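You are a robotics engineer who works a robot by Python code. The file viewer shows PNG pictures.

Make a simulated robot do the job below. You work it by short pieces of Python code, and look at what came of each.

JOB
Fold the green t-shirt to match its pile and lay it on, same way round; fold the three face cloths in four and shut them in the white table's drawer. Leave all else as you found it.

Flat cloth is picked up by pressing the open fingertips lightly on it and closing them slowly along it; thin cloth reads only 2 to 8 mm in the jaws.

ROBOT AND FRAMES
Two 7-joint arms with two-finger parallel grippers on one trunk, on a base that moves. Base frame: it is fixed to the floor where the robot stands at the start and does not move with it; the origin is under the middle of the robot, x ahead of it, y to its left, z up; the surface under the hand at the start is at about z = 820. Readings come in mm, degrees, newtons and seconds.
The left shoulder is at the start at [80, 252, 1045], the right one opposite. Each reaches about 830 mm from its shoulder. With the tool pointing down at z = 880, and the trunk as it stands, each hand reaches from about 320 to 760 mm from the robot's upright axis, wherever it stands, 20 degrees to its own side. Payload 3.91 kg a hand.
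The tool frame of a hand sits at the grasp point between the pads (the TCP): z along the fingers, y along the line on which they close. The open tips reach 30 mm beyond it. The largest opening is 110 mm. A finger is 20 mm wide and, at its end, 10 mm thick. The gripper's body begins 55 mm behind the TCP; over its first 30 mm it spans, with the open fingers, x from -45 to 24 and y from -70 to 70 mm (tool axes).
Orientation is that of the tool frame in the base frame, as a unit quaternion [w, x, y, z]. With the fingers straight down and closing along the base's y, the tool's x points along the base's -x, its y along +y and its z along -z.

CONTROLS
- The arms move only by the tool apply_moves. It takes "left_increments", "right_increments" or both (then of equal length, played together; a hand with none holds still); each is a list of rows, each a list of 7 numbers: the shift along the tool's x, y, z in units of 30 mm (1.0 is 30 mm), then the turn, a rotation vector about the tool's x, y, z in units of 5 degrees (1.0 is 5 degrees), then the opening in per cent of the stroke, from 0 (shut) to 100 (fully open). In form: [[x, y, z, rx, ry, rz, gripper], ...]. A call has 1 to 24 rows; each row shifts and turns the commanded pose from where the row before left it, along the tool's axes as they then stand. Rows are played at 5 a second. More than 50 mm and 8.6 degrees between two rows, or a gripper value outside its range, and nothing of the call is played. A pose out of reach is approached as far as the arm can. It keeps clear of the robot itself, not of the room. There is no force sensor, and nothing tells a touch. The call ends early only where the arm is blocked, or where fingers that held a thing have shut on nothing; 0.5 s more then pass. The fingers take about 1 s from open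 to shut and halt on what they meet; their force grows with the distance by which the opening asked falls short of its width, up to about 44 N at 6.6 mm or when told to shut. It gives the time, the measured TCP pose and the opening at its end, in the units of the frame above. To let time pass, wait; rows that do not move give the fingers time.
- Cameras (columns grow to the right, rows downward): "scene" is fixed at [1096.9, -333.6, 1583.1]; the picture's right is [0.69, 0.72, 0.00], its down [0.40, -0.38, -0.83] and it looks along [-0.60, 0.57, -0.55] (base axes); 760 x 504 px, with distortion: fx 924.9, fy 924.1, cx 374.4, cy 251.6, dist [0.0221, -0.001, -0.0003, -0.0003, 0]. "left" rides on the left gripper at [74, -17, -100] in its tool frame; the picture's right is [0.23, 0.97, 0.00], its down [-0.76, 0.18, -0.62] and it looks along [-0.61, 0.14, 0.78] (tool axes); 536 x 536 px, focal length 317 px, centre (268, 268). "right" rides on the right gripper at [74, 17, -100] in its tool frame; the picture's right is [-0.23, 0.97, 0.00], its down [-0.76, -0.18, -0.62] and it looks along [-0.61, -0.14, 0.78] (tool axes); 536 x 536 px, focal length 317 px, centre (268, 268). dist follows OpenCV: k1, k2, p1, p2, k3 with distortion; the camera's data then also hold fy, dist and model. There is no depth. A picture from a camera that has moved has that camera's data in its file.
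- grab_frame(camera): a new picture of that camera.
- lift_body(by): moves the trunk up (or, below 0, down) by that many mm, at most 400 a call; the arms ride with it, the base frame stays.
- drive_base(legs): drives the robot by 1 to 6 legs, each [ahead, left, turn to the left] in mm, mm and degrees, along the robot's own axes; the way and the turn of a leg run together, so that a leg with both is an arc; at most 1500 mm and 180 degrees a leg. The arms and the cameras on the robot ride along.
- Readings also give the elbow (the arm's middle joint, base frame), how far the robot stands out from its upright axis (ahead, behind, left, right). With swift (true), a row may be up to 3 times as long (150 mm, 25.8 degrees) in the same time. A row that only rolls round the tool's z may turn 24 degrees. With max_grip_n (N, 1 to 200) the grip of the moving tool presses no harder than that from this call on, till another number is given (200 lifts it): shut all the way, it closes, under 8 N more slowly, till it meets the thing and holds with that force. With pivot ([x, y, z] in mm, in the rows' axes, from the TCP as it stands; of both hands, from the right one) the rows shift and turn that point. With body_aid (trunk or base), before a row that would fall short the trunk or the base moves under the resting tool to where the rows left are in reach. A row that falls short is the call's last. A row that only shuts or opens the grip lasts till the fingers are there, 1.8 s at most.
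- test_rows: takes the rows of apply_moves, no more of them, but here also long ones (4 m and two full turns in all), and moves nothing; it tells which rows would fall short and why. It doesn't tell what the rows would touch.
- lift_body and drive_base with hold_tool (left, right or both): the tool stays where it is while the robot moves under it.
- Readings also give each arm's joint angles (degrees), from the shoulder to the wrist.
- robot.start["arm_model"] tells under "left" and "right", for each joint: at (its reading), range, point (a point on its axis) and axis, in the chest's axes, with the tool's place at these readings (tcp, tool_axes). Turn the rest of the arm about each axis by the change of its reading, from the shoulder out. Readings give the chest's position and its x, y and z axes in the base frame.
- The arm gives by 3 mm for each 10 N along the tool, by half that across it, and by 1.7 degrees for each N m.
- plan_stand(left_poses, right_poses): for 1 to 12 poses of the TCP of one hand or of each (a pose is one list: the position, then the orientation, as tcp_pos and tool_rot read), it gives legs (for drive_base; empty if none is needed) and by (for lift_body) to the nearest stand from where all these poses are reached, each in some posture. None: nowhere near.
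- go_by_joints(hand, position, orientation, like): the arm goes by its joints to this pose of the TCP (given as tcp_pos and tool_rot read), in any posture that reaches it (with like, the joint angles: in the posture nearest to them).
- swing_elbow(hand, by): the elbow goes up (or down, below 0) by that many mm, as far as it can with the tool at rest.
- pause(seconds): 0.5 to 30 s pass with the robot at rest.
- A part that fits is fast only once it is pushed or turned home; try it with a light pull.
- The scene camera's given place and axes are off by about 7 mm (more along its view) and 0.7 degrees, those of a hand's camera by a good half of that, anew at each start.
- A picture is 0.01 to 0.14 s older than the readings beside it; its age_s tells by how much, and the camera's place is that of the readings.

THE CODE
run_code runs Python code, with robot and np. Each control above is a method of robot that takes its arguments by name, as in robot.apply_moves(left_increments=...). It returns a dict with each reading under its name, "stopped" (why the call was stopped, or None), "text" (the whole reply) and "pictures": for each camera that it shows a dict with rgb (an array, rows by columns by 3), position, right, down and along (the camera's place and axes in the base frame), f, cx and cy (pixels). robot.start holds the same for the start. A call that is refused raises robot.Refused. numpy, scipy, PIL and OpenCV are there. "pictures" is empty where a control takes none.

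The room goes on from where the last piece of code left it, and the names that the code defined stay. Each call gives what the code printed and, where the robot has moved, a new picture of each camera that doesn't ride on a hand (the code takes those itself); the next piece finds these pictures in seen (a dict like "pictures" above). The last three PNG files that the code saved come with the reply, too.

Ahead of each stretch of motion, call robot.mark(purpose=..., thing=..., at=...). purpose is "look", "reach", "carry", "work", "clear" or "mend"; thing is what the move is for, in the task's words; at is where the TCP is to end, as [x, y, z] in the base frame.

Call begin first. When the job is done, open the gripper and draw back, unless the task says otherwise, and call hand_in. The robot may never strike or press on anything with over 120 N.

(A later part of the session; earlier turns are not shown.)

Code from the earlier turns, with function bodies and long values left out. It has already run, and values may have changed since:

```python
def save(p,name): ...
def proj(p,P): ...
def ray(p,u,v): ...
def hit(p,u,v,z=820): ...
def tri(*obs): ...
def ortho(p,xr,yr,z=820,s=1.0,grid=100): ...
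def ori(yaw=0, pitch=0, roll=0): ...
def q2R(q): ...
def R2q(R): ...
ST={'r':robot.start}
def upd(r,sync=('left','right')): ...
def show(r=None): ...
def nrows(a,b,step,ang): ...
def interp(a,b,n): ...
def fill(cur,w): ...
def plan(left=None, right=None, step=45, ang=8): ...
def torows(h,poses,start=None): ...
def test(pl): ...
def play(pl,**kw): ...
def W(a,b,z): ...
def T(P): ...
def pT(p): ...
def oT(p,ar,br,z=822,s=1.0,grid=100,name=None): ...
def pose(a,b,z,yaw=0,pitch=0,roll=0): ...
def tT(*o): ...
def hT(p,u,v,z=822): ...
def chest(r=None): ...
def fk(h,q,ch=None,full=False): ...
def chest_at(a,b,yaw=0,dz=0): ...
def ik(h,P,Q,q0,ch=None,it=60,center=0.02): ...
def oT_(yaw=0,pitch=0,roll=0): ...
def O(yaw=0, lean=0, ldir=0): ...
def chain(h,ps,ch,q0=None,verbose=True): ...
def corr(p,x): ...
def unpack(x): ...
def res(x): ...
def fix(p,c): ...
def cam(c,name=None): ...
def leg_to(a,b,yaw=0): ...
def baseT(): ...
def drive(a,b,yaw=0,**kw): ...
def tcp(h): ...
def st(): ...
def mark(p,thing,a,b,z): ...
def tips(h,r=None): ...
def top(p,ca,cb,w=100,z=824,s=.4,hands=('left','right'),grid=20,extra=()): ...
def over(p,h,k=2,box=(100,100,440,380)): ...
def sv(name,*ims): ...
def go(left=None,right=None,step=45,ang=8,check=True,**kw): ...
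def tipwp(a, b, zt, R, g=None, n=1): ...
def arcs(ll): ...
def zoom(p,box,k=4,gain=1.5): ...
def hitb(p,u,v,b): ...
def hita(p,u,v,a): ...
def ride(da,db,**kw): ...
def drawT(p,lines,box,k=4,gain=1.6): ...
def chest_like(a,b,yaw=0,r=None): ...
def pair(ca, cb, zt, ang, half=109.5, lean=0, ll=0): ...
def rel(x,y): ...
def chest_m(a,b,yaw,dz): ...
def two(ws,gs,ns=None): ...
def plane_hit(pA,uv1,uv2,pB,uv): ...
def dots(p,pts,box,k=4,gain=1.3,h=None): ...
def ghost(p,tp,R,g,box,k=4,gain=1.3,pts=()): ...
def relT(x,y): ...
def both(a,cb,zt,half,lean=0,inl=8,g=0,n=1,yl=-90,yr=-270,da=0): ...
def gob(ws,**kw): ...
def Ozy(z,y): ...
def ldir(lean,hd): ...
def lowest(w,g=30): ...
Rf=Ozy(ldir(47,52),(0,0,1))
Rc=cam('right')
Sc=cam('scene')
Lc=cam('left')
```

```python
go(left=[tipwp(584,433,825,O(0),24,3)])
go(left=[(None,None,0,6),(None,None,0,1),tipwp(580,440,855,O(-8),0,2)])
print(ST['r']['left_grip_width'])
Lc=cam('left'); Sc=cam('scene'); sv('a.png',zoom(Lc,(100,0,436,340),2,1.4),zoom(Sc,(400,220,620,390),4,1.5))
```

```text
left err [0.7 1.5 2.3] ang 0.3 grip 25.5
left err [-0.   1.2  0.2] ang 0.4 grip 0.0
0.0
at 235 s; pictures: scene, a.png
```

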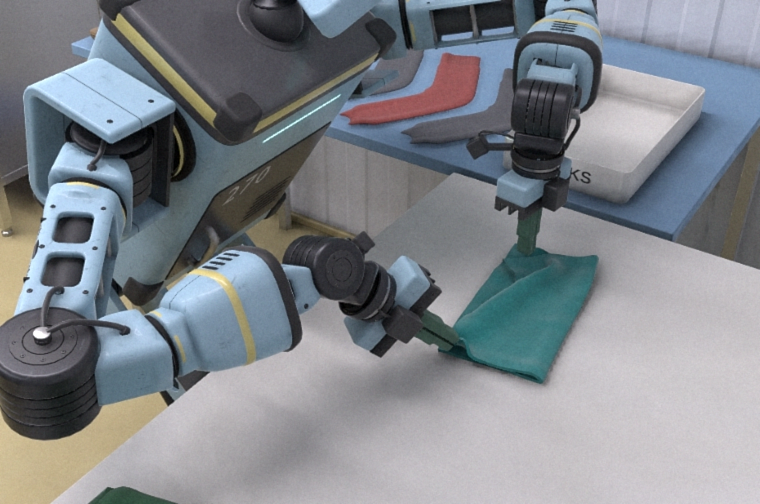

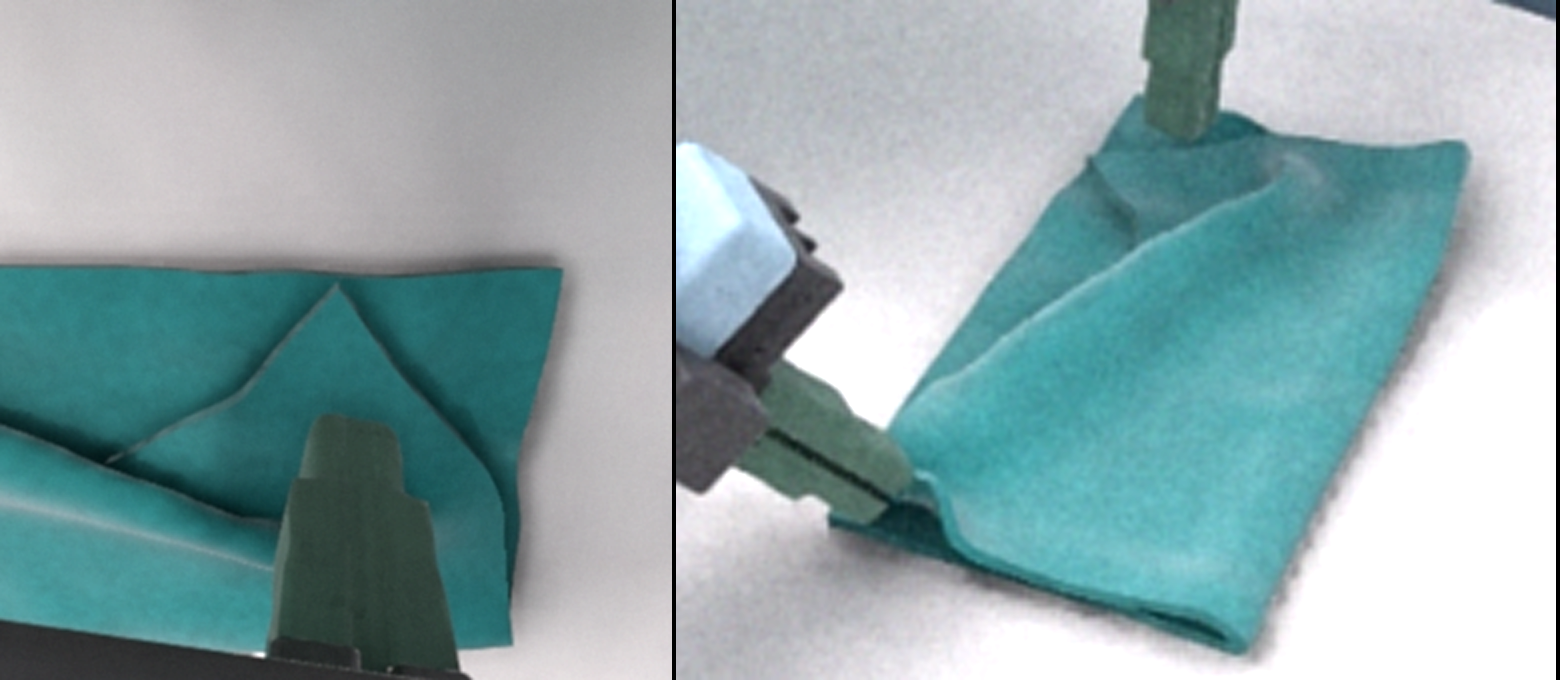

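```python
go(left=[tipwp(594,434,845,O(0),42,2),tipwp(594,434,825,O(0),42,3)])
go(left=[(None,None,0,9),(None,None,0,1),tipwp(590,440,855,O(-8),0,2)])
print(ST['r']['left_grip_width'])
Lc=cam('left'); Sc=cam('scene'); sv('a.png',zoom(Lc,(100,0,436,340),2,1.4),zoom(Sc,(400,220,620,390),4,1.5))
```

```text
left err [1.1 1.1 2.1] ang 0.4 grip 45.9
left err [ 0.3  0.3 -0.3] ang 0.3 grip 8.4
8.4
at 241 s; pictures: scene, a.png
```

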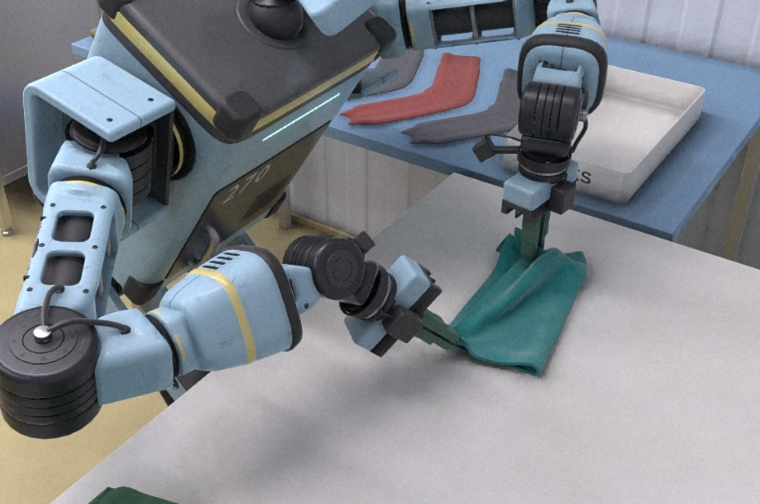

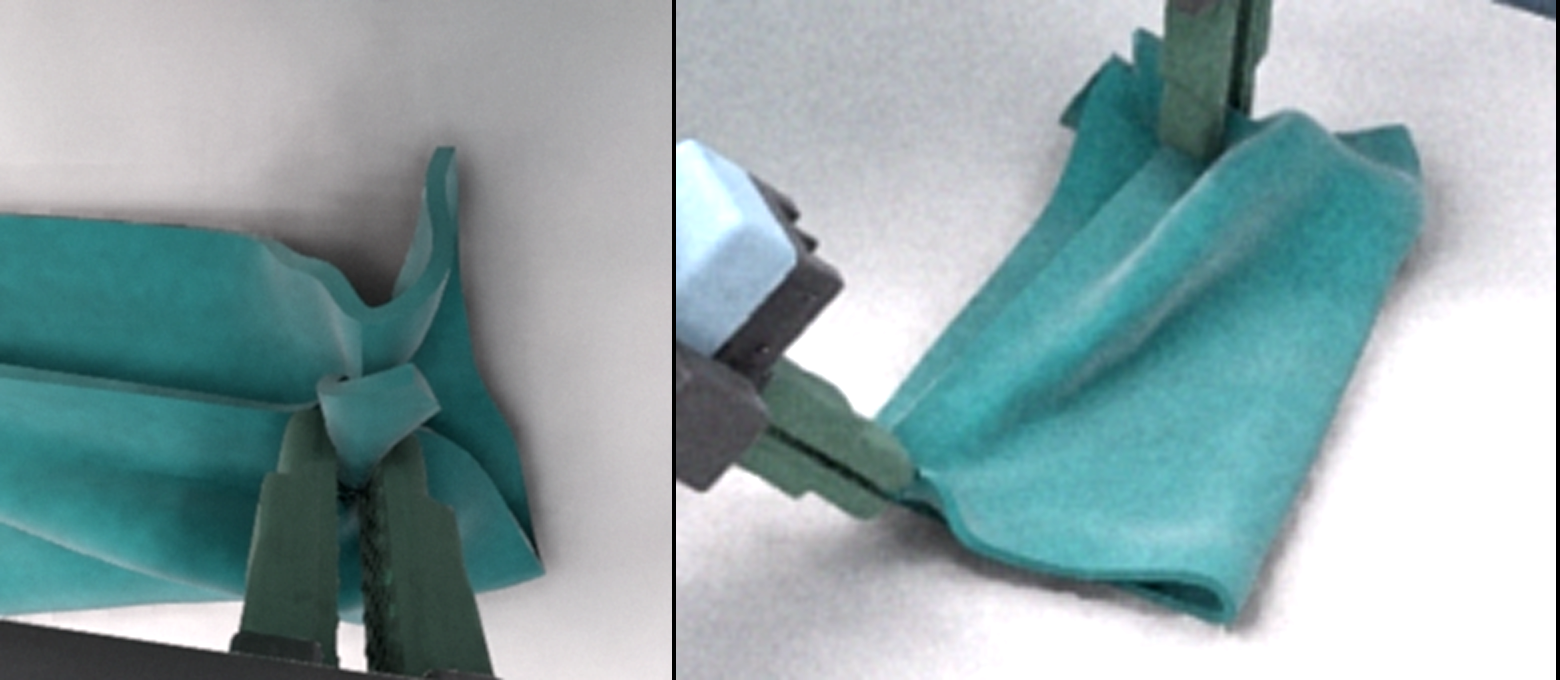

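```python
go(left=[tipwp(590,442,852,O(-8),30,4),tipwp(570,460,905,O(-20),30,2)])
Lc=cam('left'); Sc=cam('scene'); sv('a.png',zoom(Lc,(60,0,436,340),2,1.4),zoom(Sc,(400,220,620,390),4,1.5))
```

```text
left err [ 0.2  1.4 -0.3] ang 0.3 grip 32.7
at 243 s; pictures: scene, a.png
```

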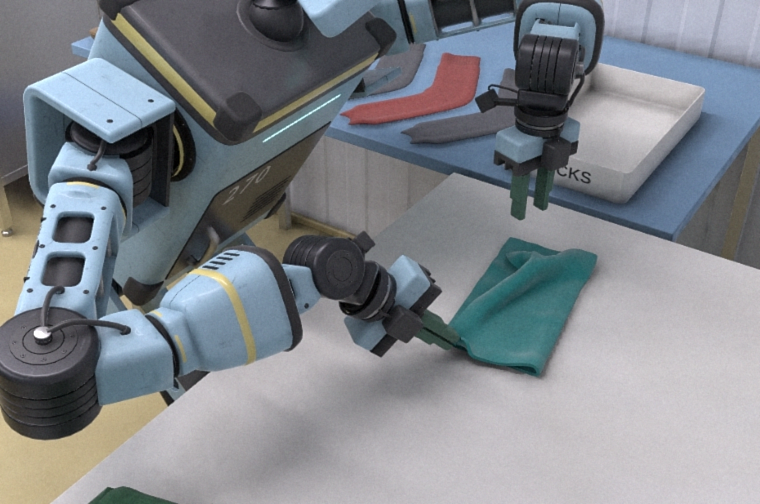

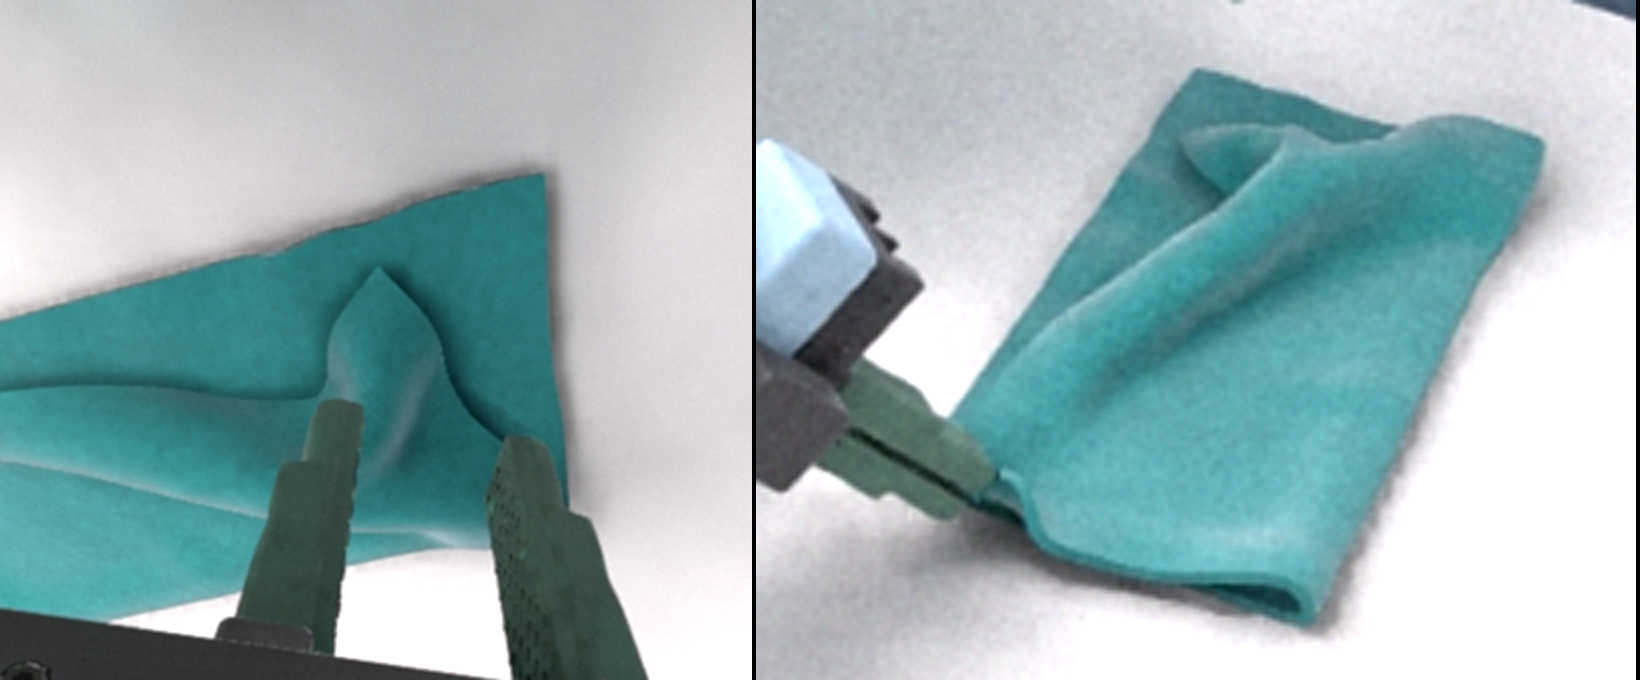

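```python
print('tip',tT((Lc,249,134),(Sc,505.5,254.3)),'bl',tT((Lc,332,86.5),(Sc,510,237.3)))
print('ridge',[plane_hit(Lc,(249,134),(250,200),Sc,uv) for uv in[(505.5,254),(515,251.5),(525,251),(533,251.5)]])
sv('a.png',top(Lc,580,440,w=80,s=.3,z=833),top(Sc,620,370,w=170,s=.6,z=826,grid=50,hands=()))
```

```text
tip (array([547.8, 450.4, 832.9]), array([0.6, 0.6])) bl (array([529.6, 501.8, 827.2]), array([0.7, 0.7]))
ridge [array([548.6, 449.9, 834.1]), array([563.4, 448.2, 844.9]), array([579.2, 446.2, 852.9]), array([591.7, 444.5, 857.7])]
at 243 s; pictures: a.png
```

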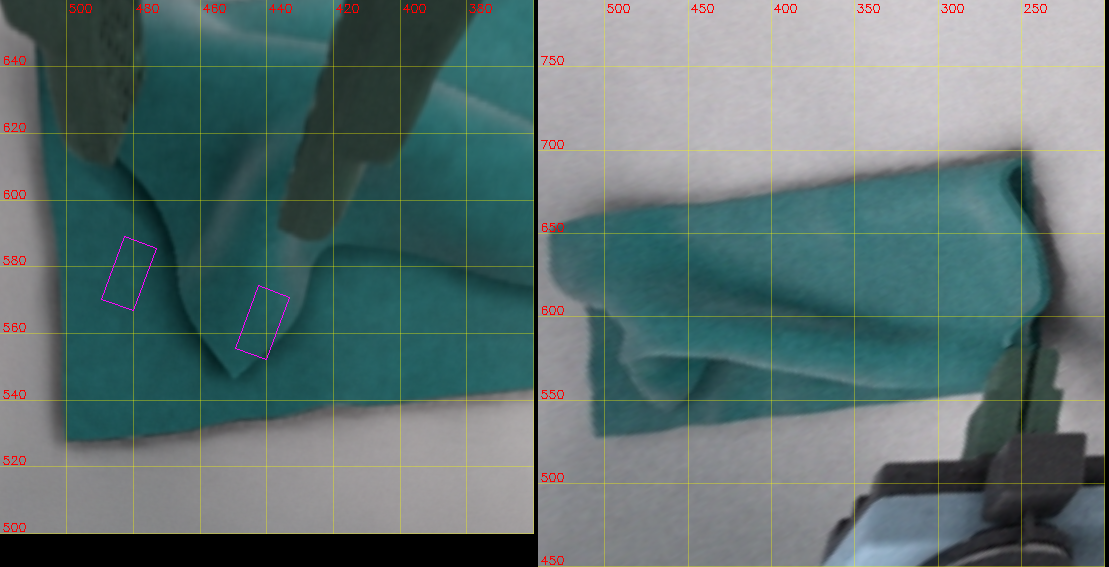

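```python
go(left=[tipwp(570,448,860,O(-6),43,2),tipwp(570,447,829,O(-6),43,3),(None,None,0,6),(None,None,0,1)])
if 1<ST['r']['left_grip_width']<7:
    go(left=[tipwp(562,462,862,O(-20),0,2),tipwp(548,484,850,O(-39,10,-39),0,3),tipwp(546,486,834,O(-39,10,-39),0,2)],right=[tipwp(583,228,850,Rf,0),tipwp(575,237,850,Rf,0),tipwp(573,239,842,Rf,0)])
Lc=cam('left'); Sc=cam('scene'); Rc=cam('right'); sv('a.png',zoom(Lc,(60,0,436,340),2,1.4),zoom(Sc,(400,220,620,390),4,1.5)); sv('b.png',zoom(Rc,(100,0,536,340),2,1.4))
```

```text
left err [0.5 1.1 0.5] ang 0.3 grip 6.9
left err [ 0.7 -2.   1.8] ang 0.4 grip 6.9
right err [-1.1  4.3  0.2] ang 0.8 grip 2.1
at 258 s; pictures: scene, a.png, b.png
```

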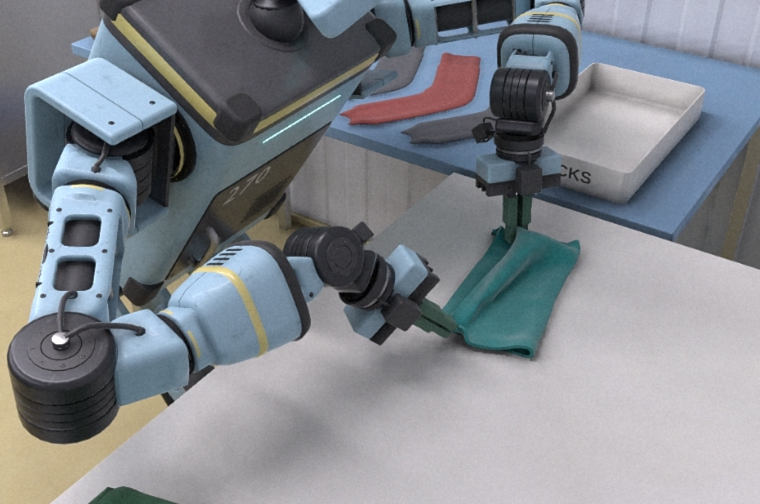

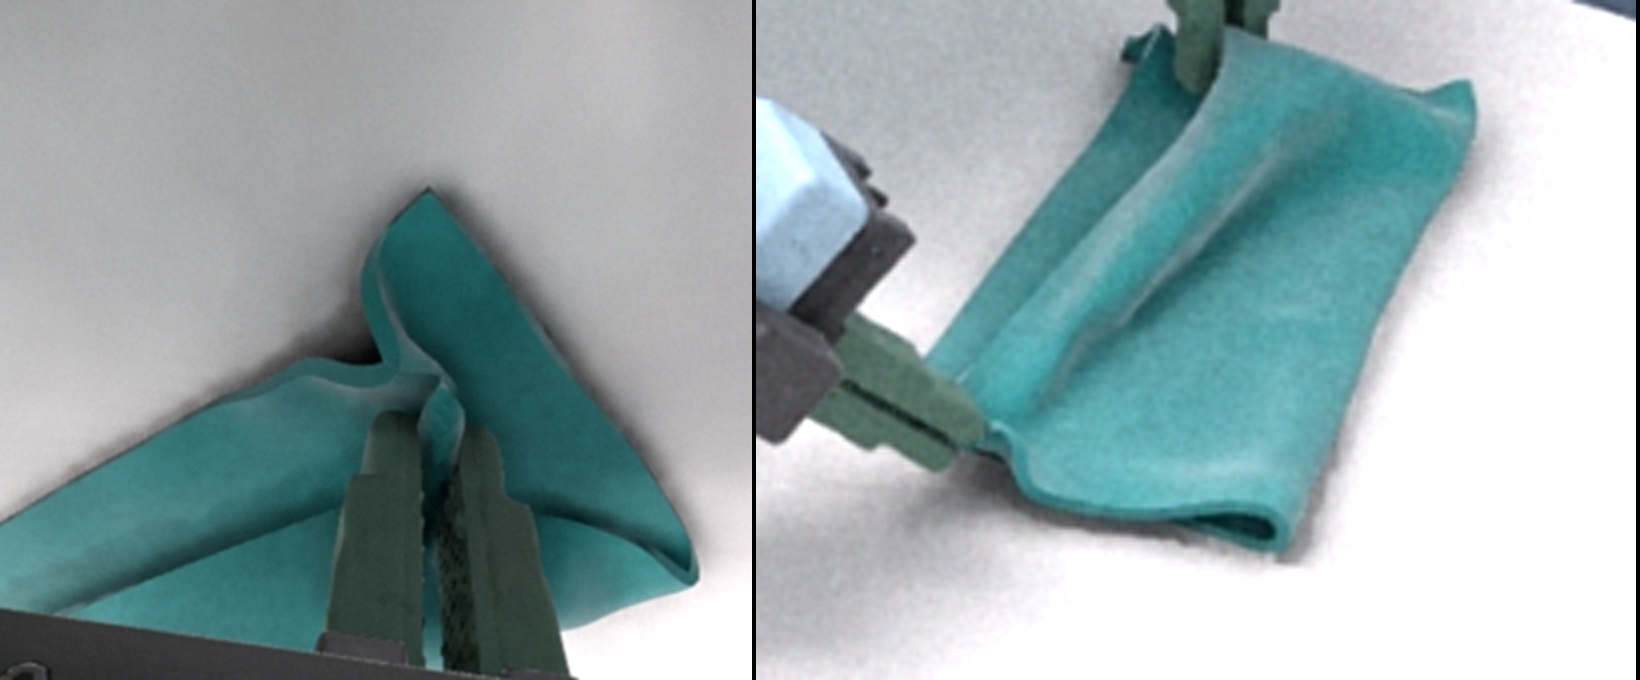

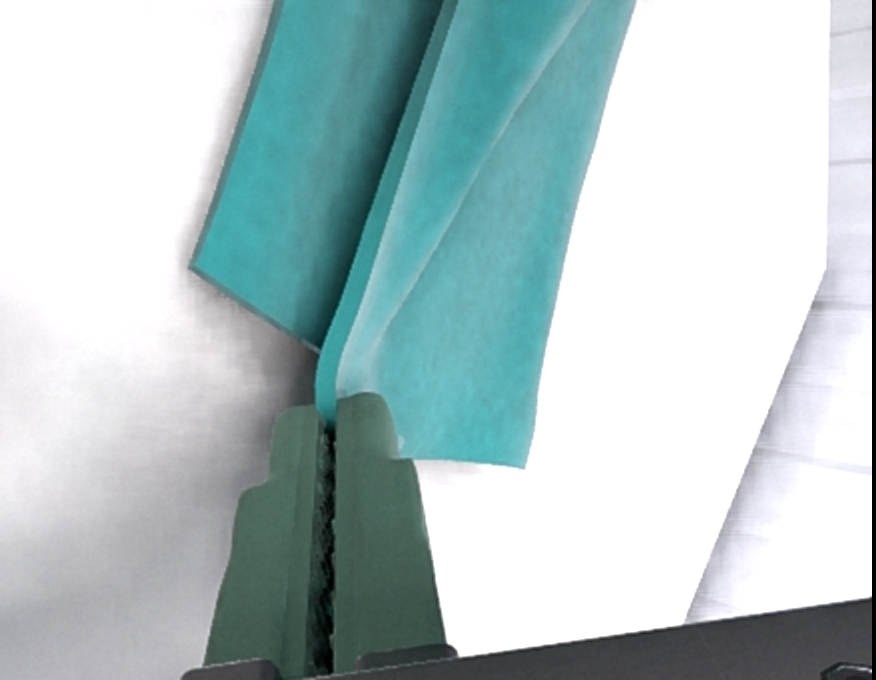

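```python
mark('mend','teal face cloth',650,150,1260)
go(left=[tipwp(548,482,838,O(-39,10,-39),30,3),tipwp(560,490,900,O(-55,20,-60),30,2)])
go(left=[tipwp(590,470,960,O(-75,45,-80),28),tipwp(640,400,1010,O(-90,70,-90),28)],
   right=[tipwp(620,235,1000,O(-60,25,70),0),tipwp(650,170,1235,O(-90,30,90),0)],step=35); st()
robot.pause(seconds=1.5)
Lc=cam('left'); Rc=cam('right'); Sc=cam('scene')
sv('a.png',zoom(Lc,(50,0,486,340),2,1.3),zoom(Sc,(380,0,640,420),2,1.5)); sv('b.png',zoom(Rc,(0,0,536,380),1,1.3))
```

```text
left err [0.6 1.1 1.1] ang 0.3 grip 32.7
left err [ 0.8  1.3 -0.2] ang 0.2 grip 32.7
right err [ 0.7 -1.2 -0.3] ang 0.4 grip 2.1
left [ 641.   429.2 1020.1] grip 32.7 J [116.0, 49.0, -73.0, 99.0, 139.0, -52.0, -56.0] elb [ 419.  812. 1023.]
right [ 650.4  153.7 1260.7] grip 2.1 J [155.0, 25.0, -72.0, 52.0, -58.0, 112.0, -42.0] elb [ 446.  -42. 1217.]
base (array([104.7, 322.8]), 0.0) t 262.7 trunk [-306.0, 208.0]
at 266 s; pictures: scene, a.png, b.png
```

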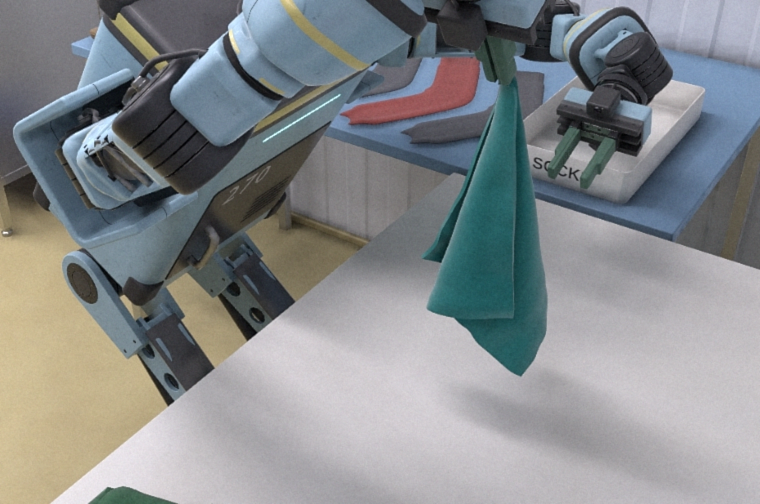

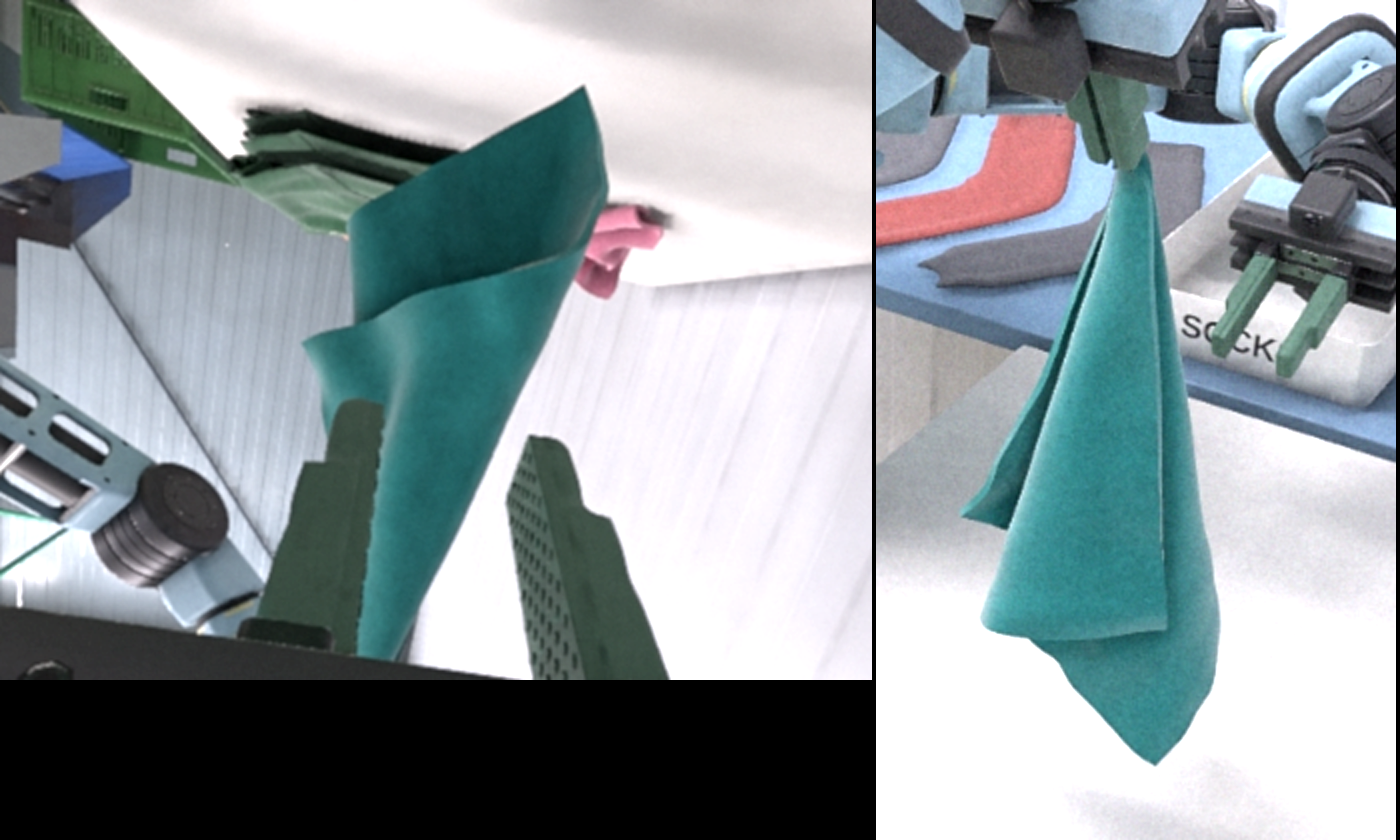

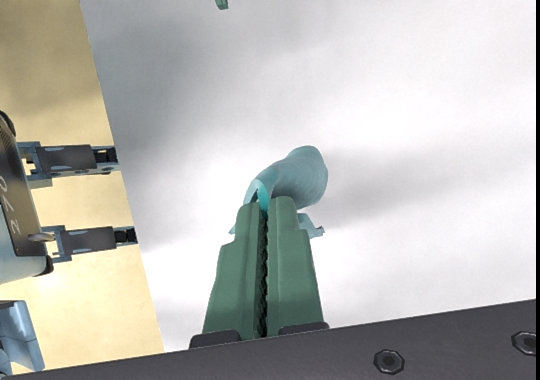

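```python
print('D',tT((Lc,201.3,171.3),(Sc,423,258),(Rc,229,233)))
print('B',tT((Sc,525,314.5),(Rc,324,230)))
print('flap',[plane_hit(Lc,(201.3,171.3),(228,162),Sc,uv) for uv in[(423,258),(435,261),(445,263)]])
sv('a.png',zoom(Rc,(200,130,350,270),6,1.3),zoom(Sc,(405,180,495,300),7,1.4))
```

```text
D (array([ 576. ,  165. , 1003.3]), array([1.6, 1.9, 0.7]))
B (array([697.6, 150.5, 985.5]), array([10.1, 10.1]))
flap [array([ 578. ,  162.1, 1003.4]), array([587.9, 171.6, 997.7]), array([596. , 180.1, 993.2])]
at 266 s; pictures: a.png
```

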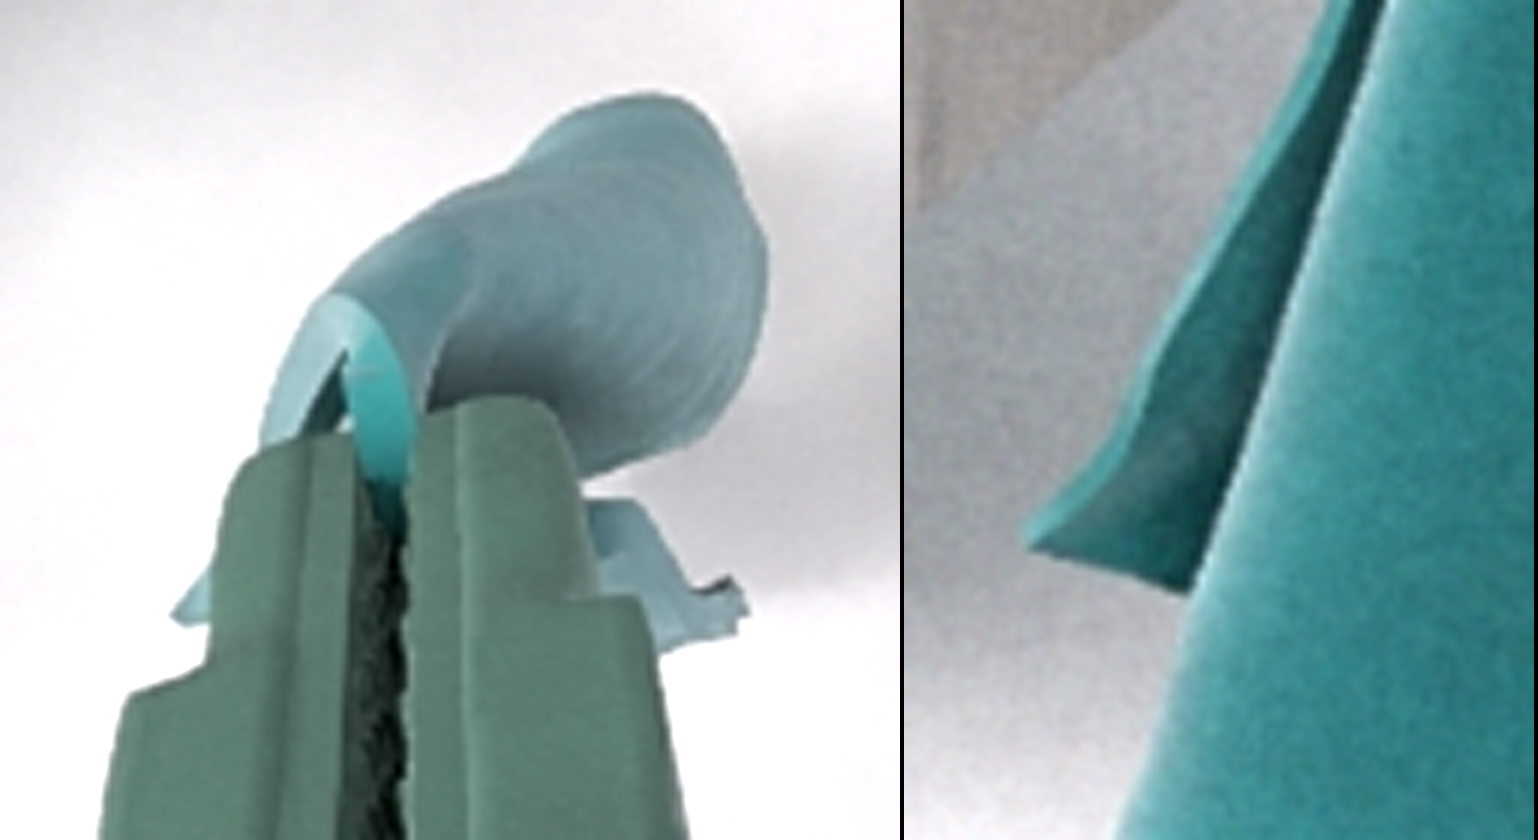

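```python
mark('reach','teal face cloth',688,240,1010)
def ease(n): 
    f=np.linspace(0,1,n+1)[1:]; return f*f*(3-2*f)
Rw=[tipwp(650+10*f,170-20*f,1235,O(-90-118*f,30,90-118*f),0) for f in ease(22)]
Lw=[tipwp(640+40*f,400-105*f,1010-2*f,O(-90+10*f,70+15*f,-90+10*f),28) for f in ease(22)]
go(Lw,Rw,ang=8.5); st()
robot.pause(seconds=1.0)
Lc=cam('left'); Rc=cam('right'); Sc=cam('scene')
sv('a.png',dots(Lc,[(690,218,1003)],(100,0,450,340),2),dots(Sc,[(690,218,1003)],(400,40,660,420),2,1.5)); sv('b.png',dots(Rc,[(690,218,1003)],(130,100,400,300),3))
```

```text
left err [0.9 0.8 0.2] ang 0.3 grip 32.7
right err [ 1.  -1.1  0. ] ang 0.2 grip 2.1
left [ 675.9  325.  1010.8] grip 32.7 J [108.0, 36.0, -72.0, 98.0, 135.0, -26.0, -55.0] elb [458. 754. 980.]
right [ 647.5  155.7 1261. ] grip 2.1 J [170.0, 22.0, -92.0, 72.0, -83.0, 110.0, 74.0] elb [ 405.  -20. 1276.]
base (array([104.8, 322.8]), 0.0) t 271.6 trunk [-306.0, 208.0]
at 273 s; pictures: scene, a.png, b.png
```

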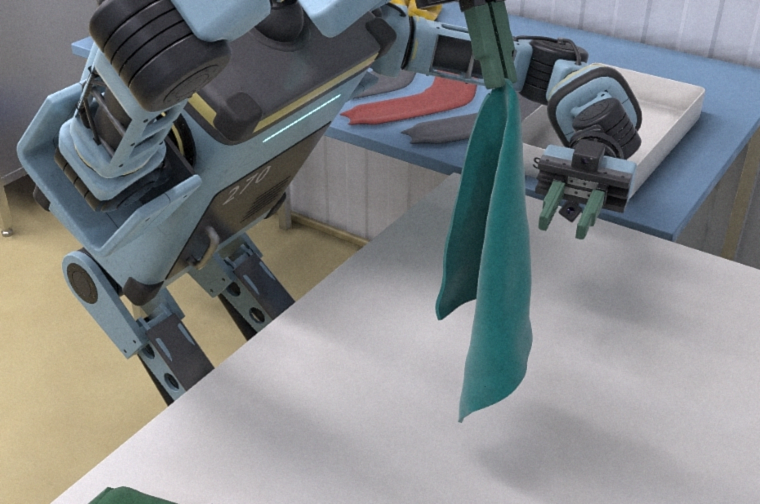

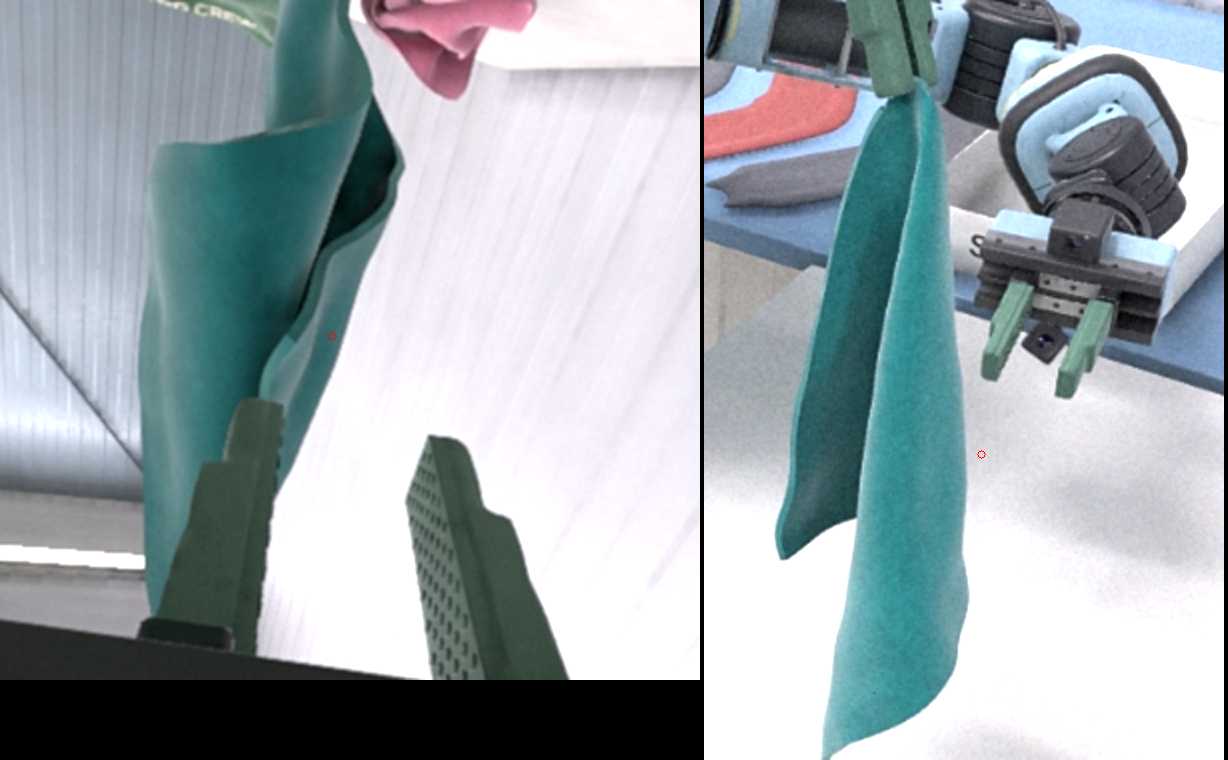

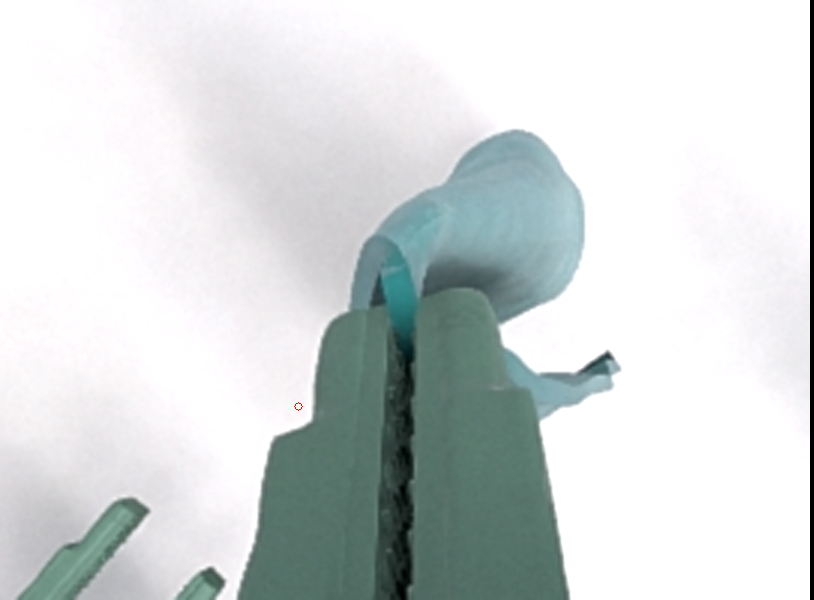

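```python
robot.pause(seconds=2.0)
fr=[cam('left') for i in range(4)]
sv('a.png',*[dots(p,[(690,218,1003)],(200,70,320,220),4) for p in fr])
```

```text
at 275 s; pictures: scene, a.png
```

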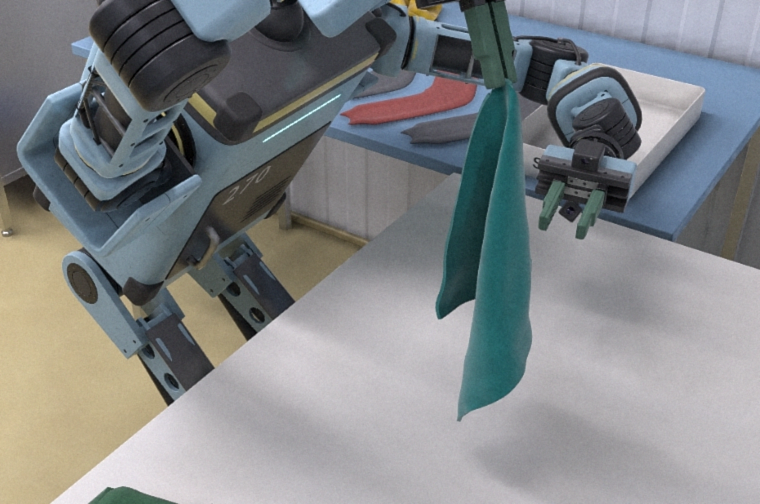

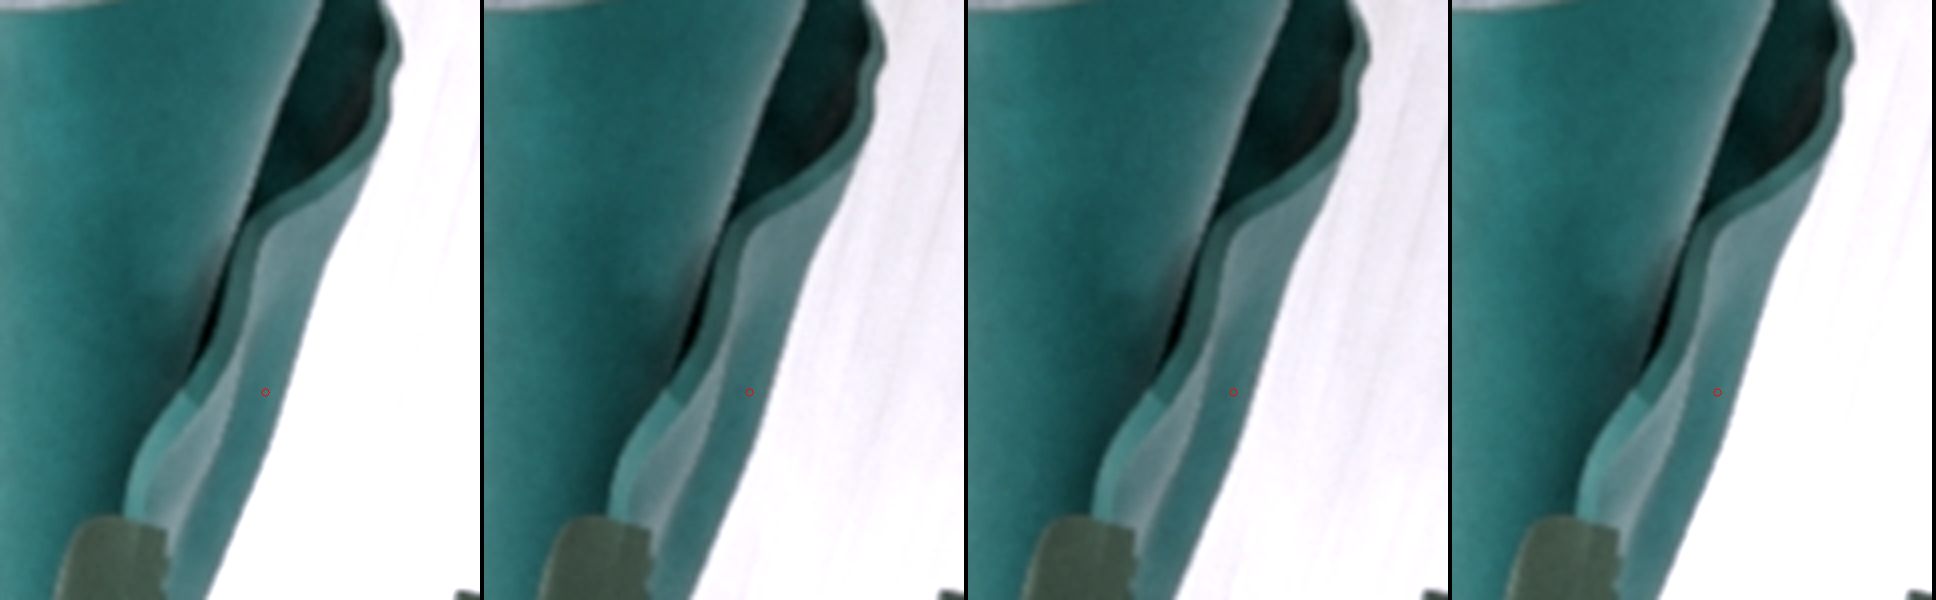

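```python
Lc=fr[-1]; Dp=np.array([688,216,1003.]); d=ray(Lc,247,169.5); D=T(Lc['position']+d*((W(*Dp)-Lc['position'])@d)); print(D)
Rg=O(-76,85,-76); back=-T(Rg[:,2]); yv=T(Rg[:,1]); tp=D-back*17+[0,0,5]+yv*2
go(left=[tipwp(*(tp+back*40),Rg,25),tipwp(*tp,Rg,25,3)])
L9=Lc; Lc=cam('left'); Rc=cam('right'); sv('a.png',ghost(Lc,tp,Rg,28,(150,60,390,320),3,1.5,pts=[D]),zoom(Rc,(130,100,400,300),3,1.2))
```

```text
[ 678.0291529   215.31777977 1007.1352804 ]
left err [ 1.1  0.6 -0.5] ang 0.2 grip 27.9
at 278 s; pictures: scene, a.png
```

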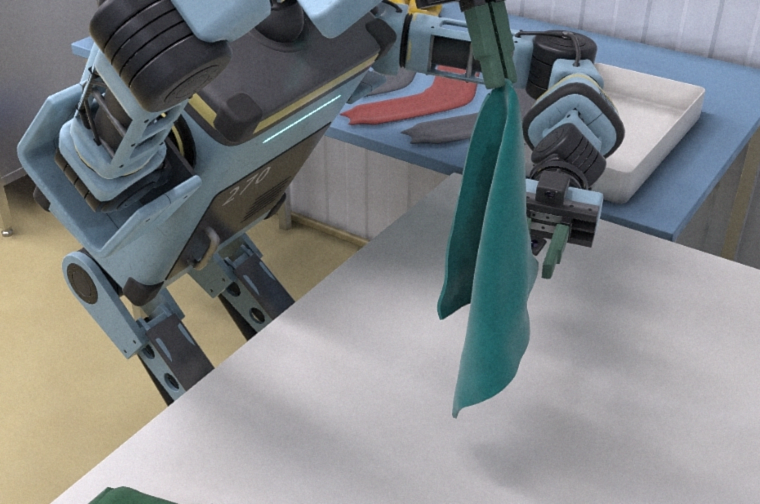

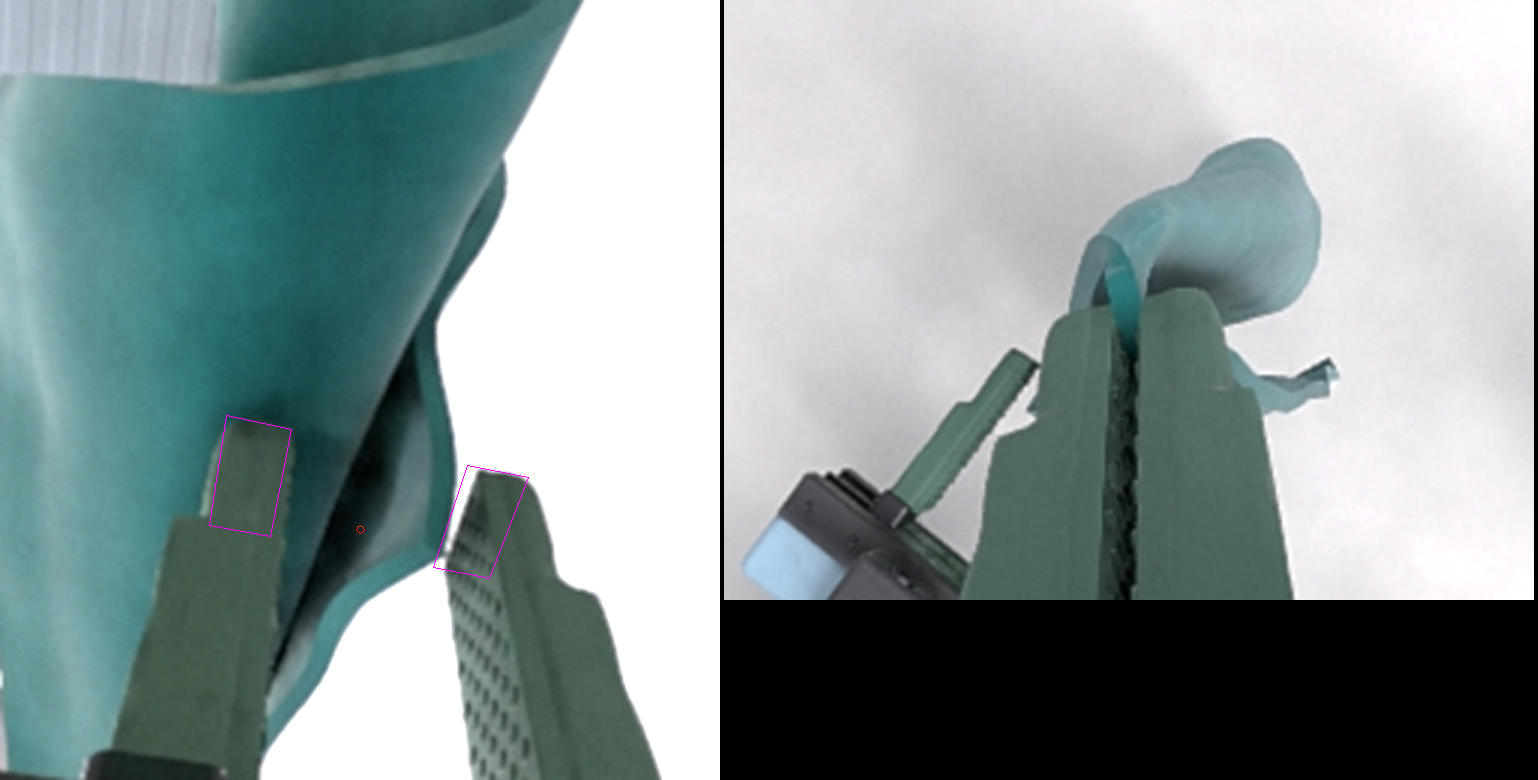

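```python
go(left=[tipwp(*(tp-yv*7),Rg,0,6)])
Lc=cam('left'); sv('a.png',zoom(Lc,(150,60,390,320),3,1.5))
```

```text
left err [ 0.8  1.2 -0.9] ang 0.1 grip 3.0
at 280 s; pictures: scene, a.png
```

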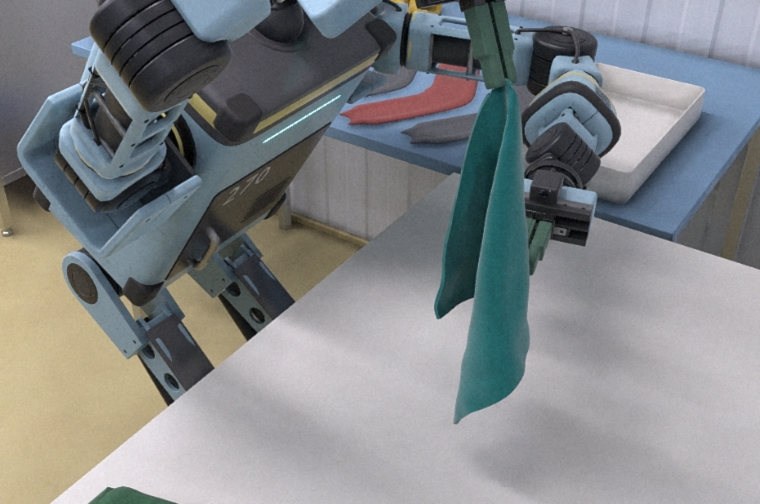

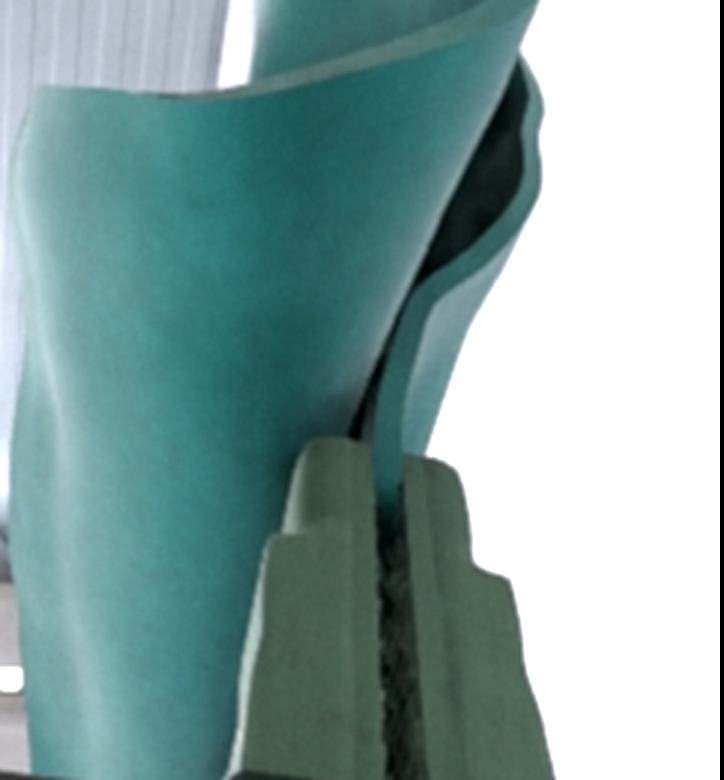

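```python
mark('work','teal face cloth',600,490,1170)
go([tipwp(675,280,1040,O(-85,75,-85),0),tipwp(640,390,1100,O(-90,40,-90),0),tipwp(600,488,1140,O(-90,8,-90),0)],
   [tipwp(655,170,1220,O(-180,30,0),0),tipwp(630,205,1180,O(-130,32,50),0),tipwp(600,246,1140,O(-90,38,90),0)],step=28,ang=7); st()
Lc=cam('left'); Rc=cam('right'); Sc=cam('scene')
sv('b.png',zoom(Lc,(0,0,536,380),1,1.2),zoom(Rc,(0,0,536,380),1,1.2)); sv('a.png',zoom(Sc,(430,0,650,330),3,1.5))
```

```text
left err [ 0.4  1.  -0.1] ang 0.2 grip 3.0
right err [ 1.1 -0.8  0.3] ang 0.4 grip 2.1
left [ 600.6  493.1 1169.6] grip 3.0 J [161.0, 32.0, -91.0, 81.0, 125.0, -106.0, -34.0] elb [ 417.  731. 1226.]
right [ 600.9  226.5 1163.9] grip 2.1 J [137.0, 35.0, -61.0, 90.0, -60.0, 91.0, -22.0] elb [ 461.  -93. 1127.]
base (array([104.7, 322.8]), 0.0) t 283.6 trunk [-306.0, 208.0]
at 285 s; pictures: scene, b.png, a.png
```

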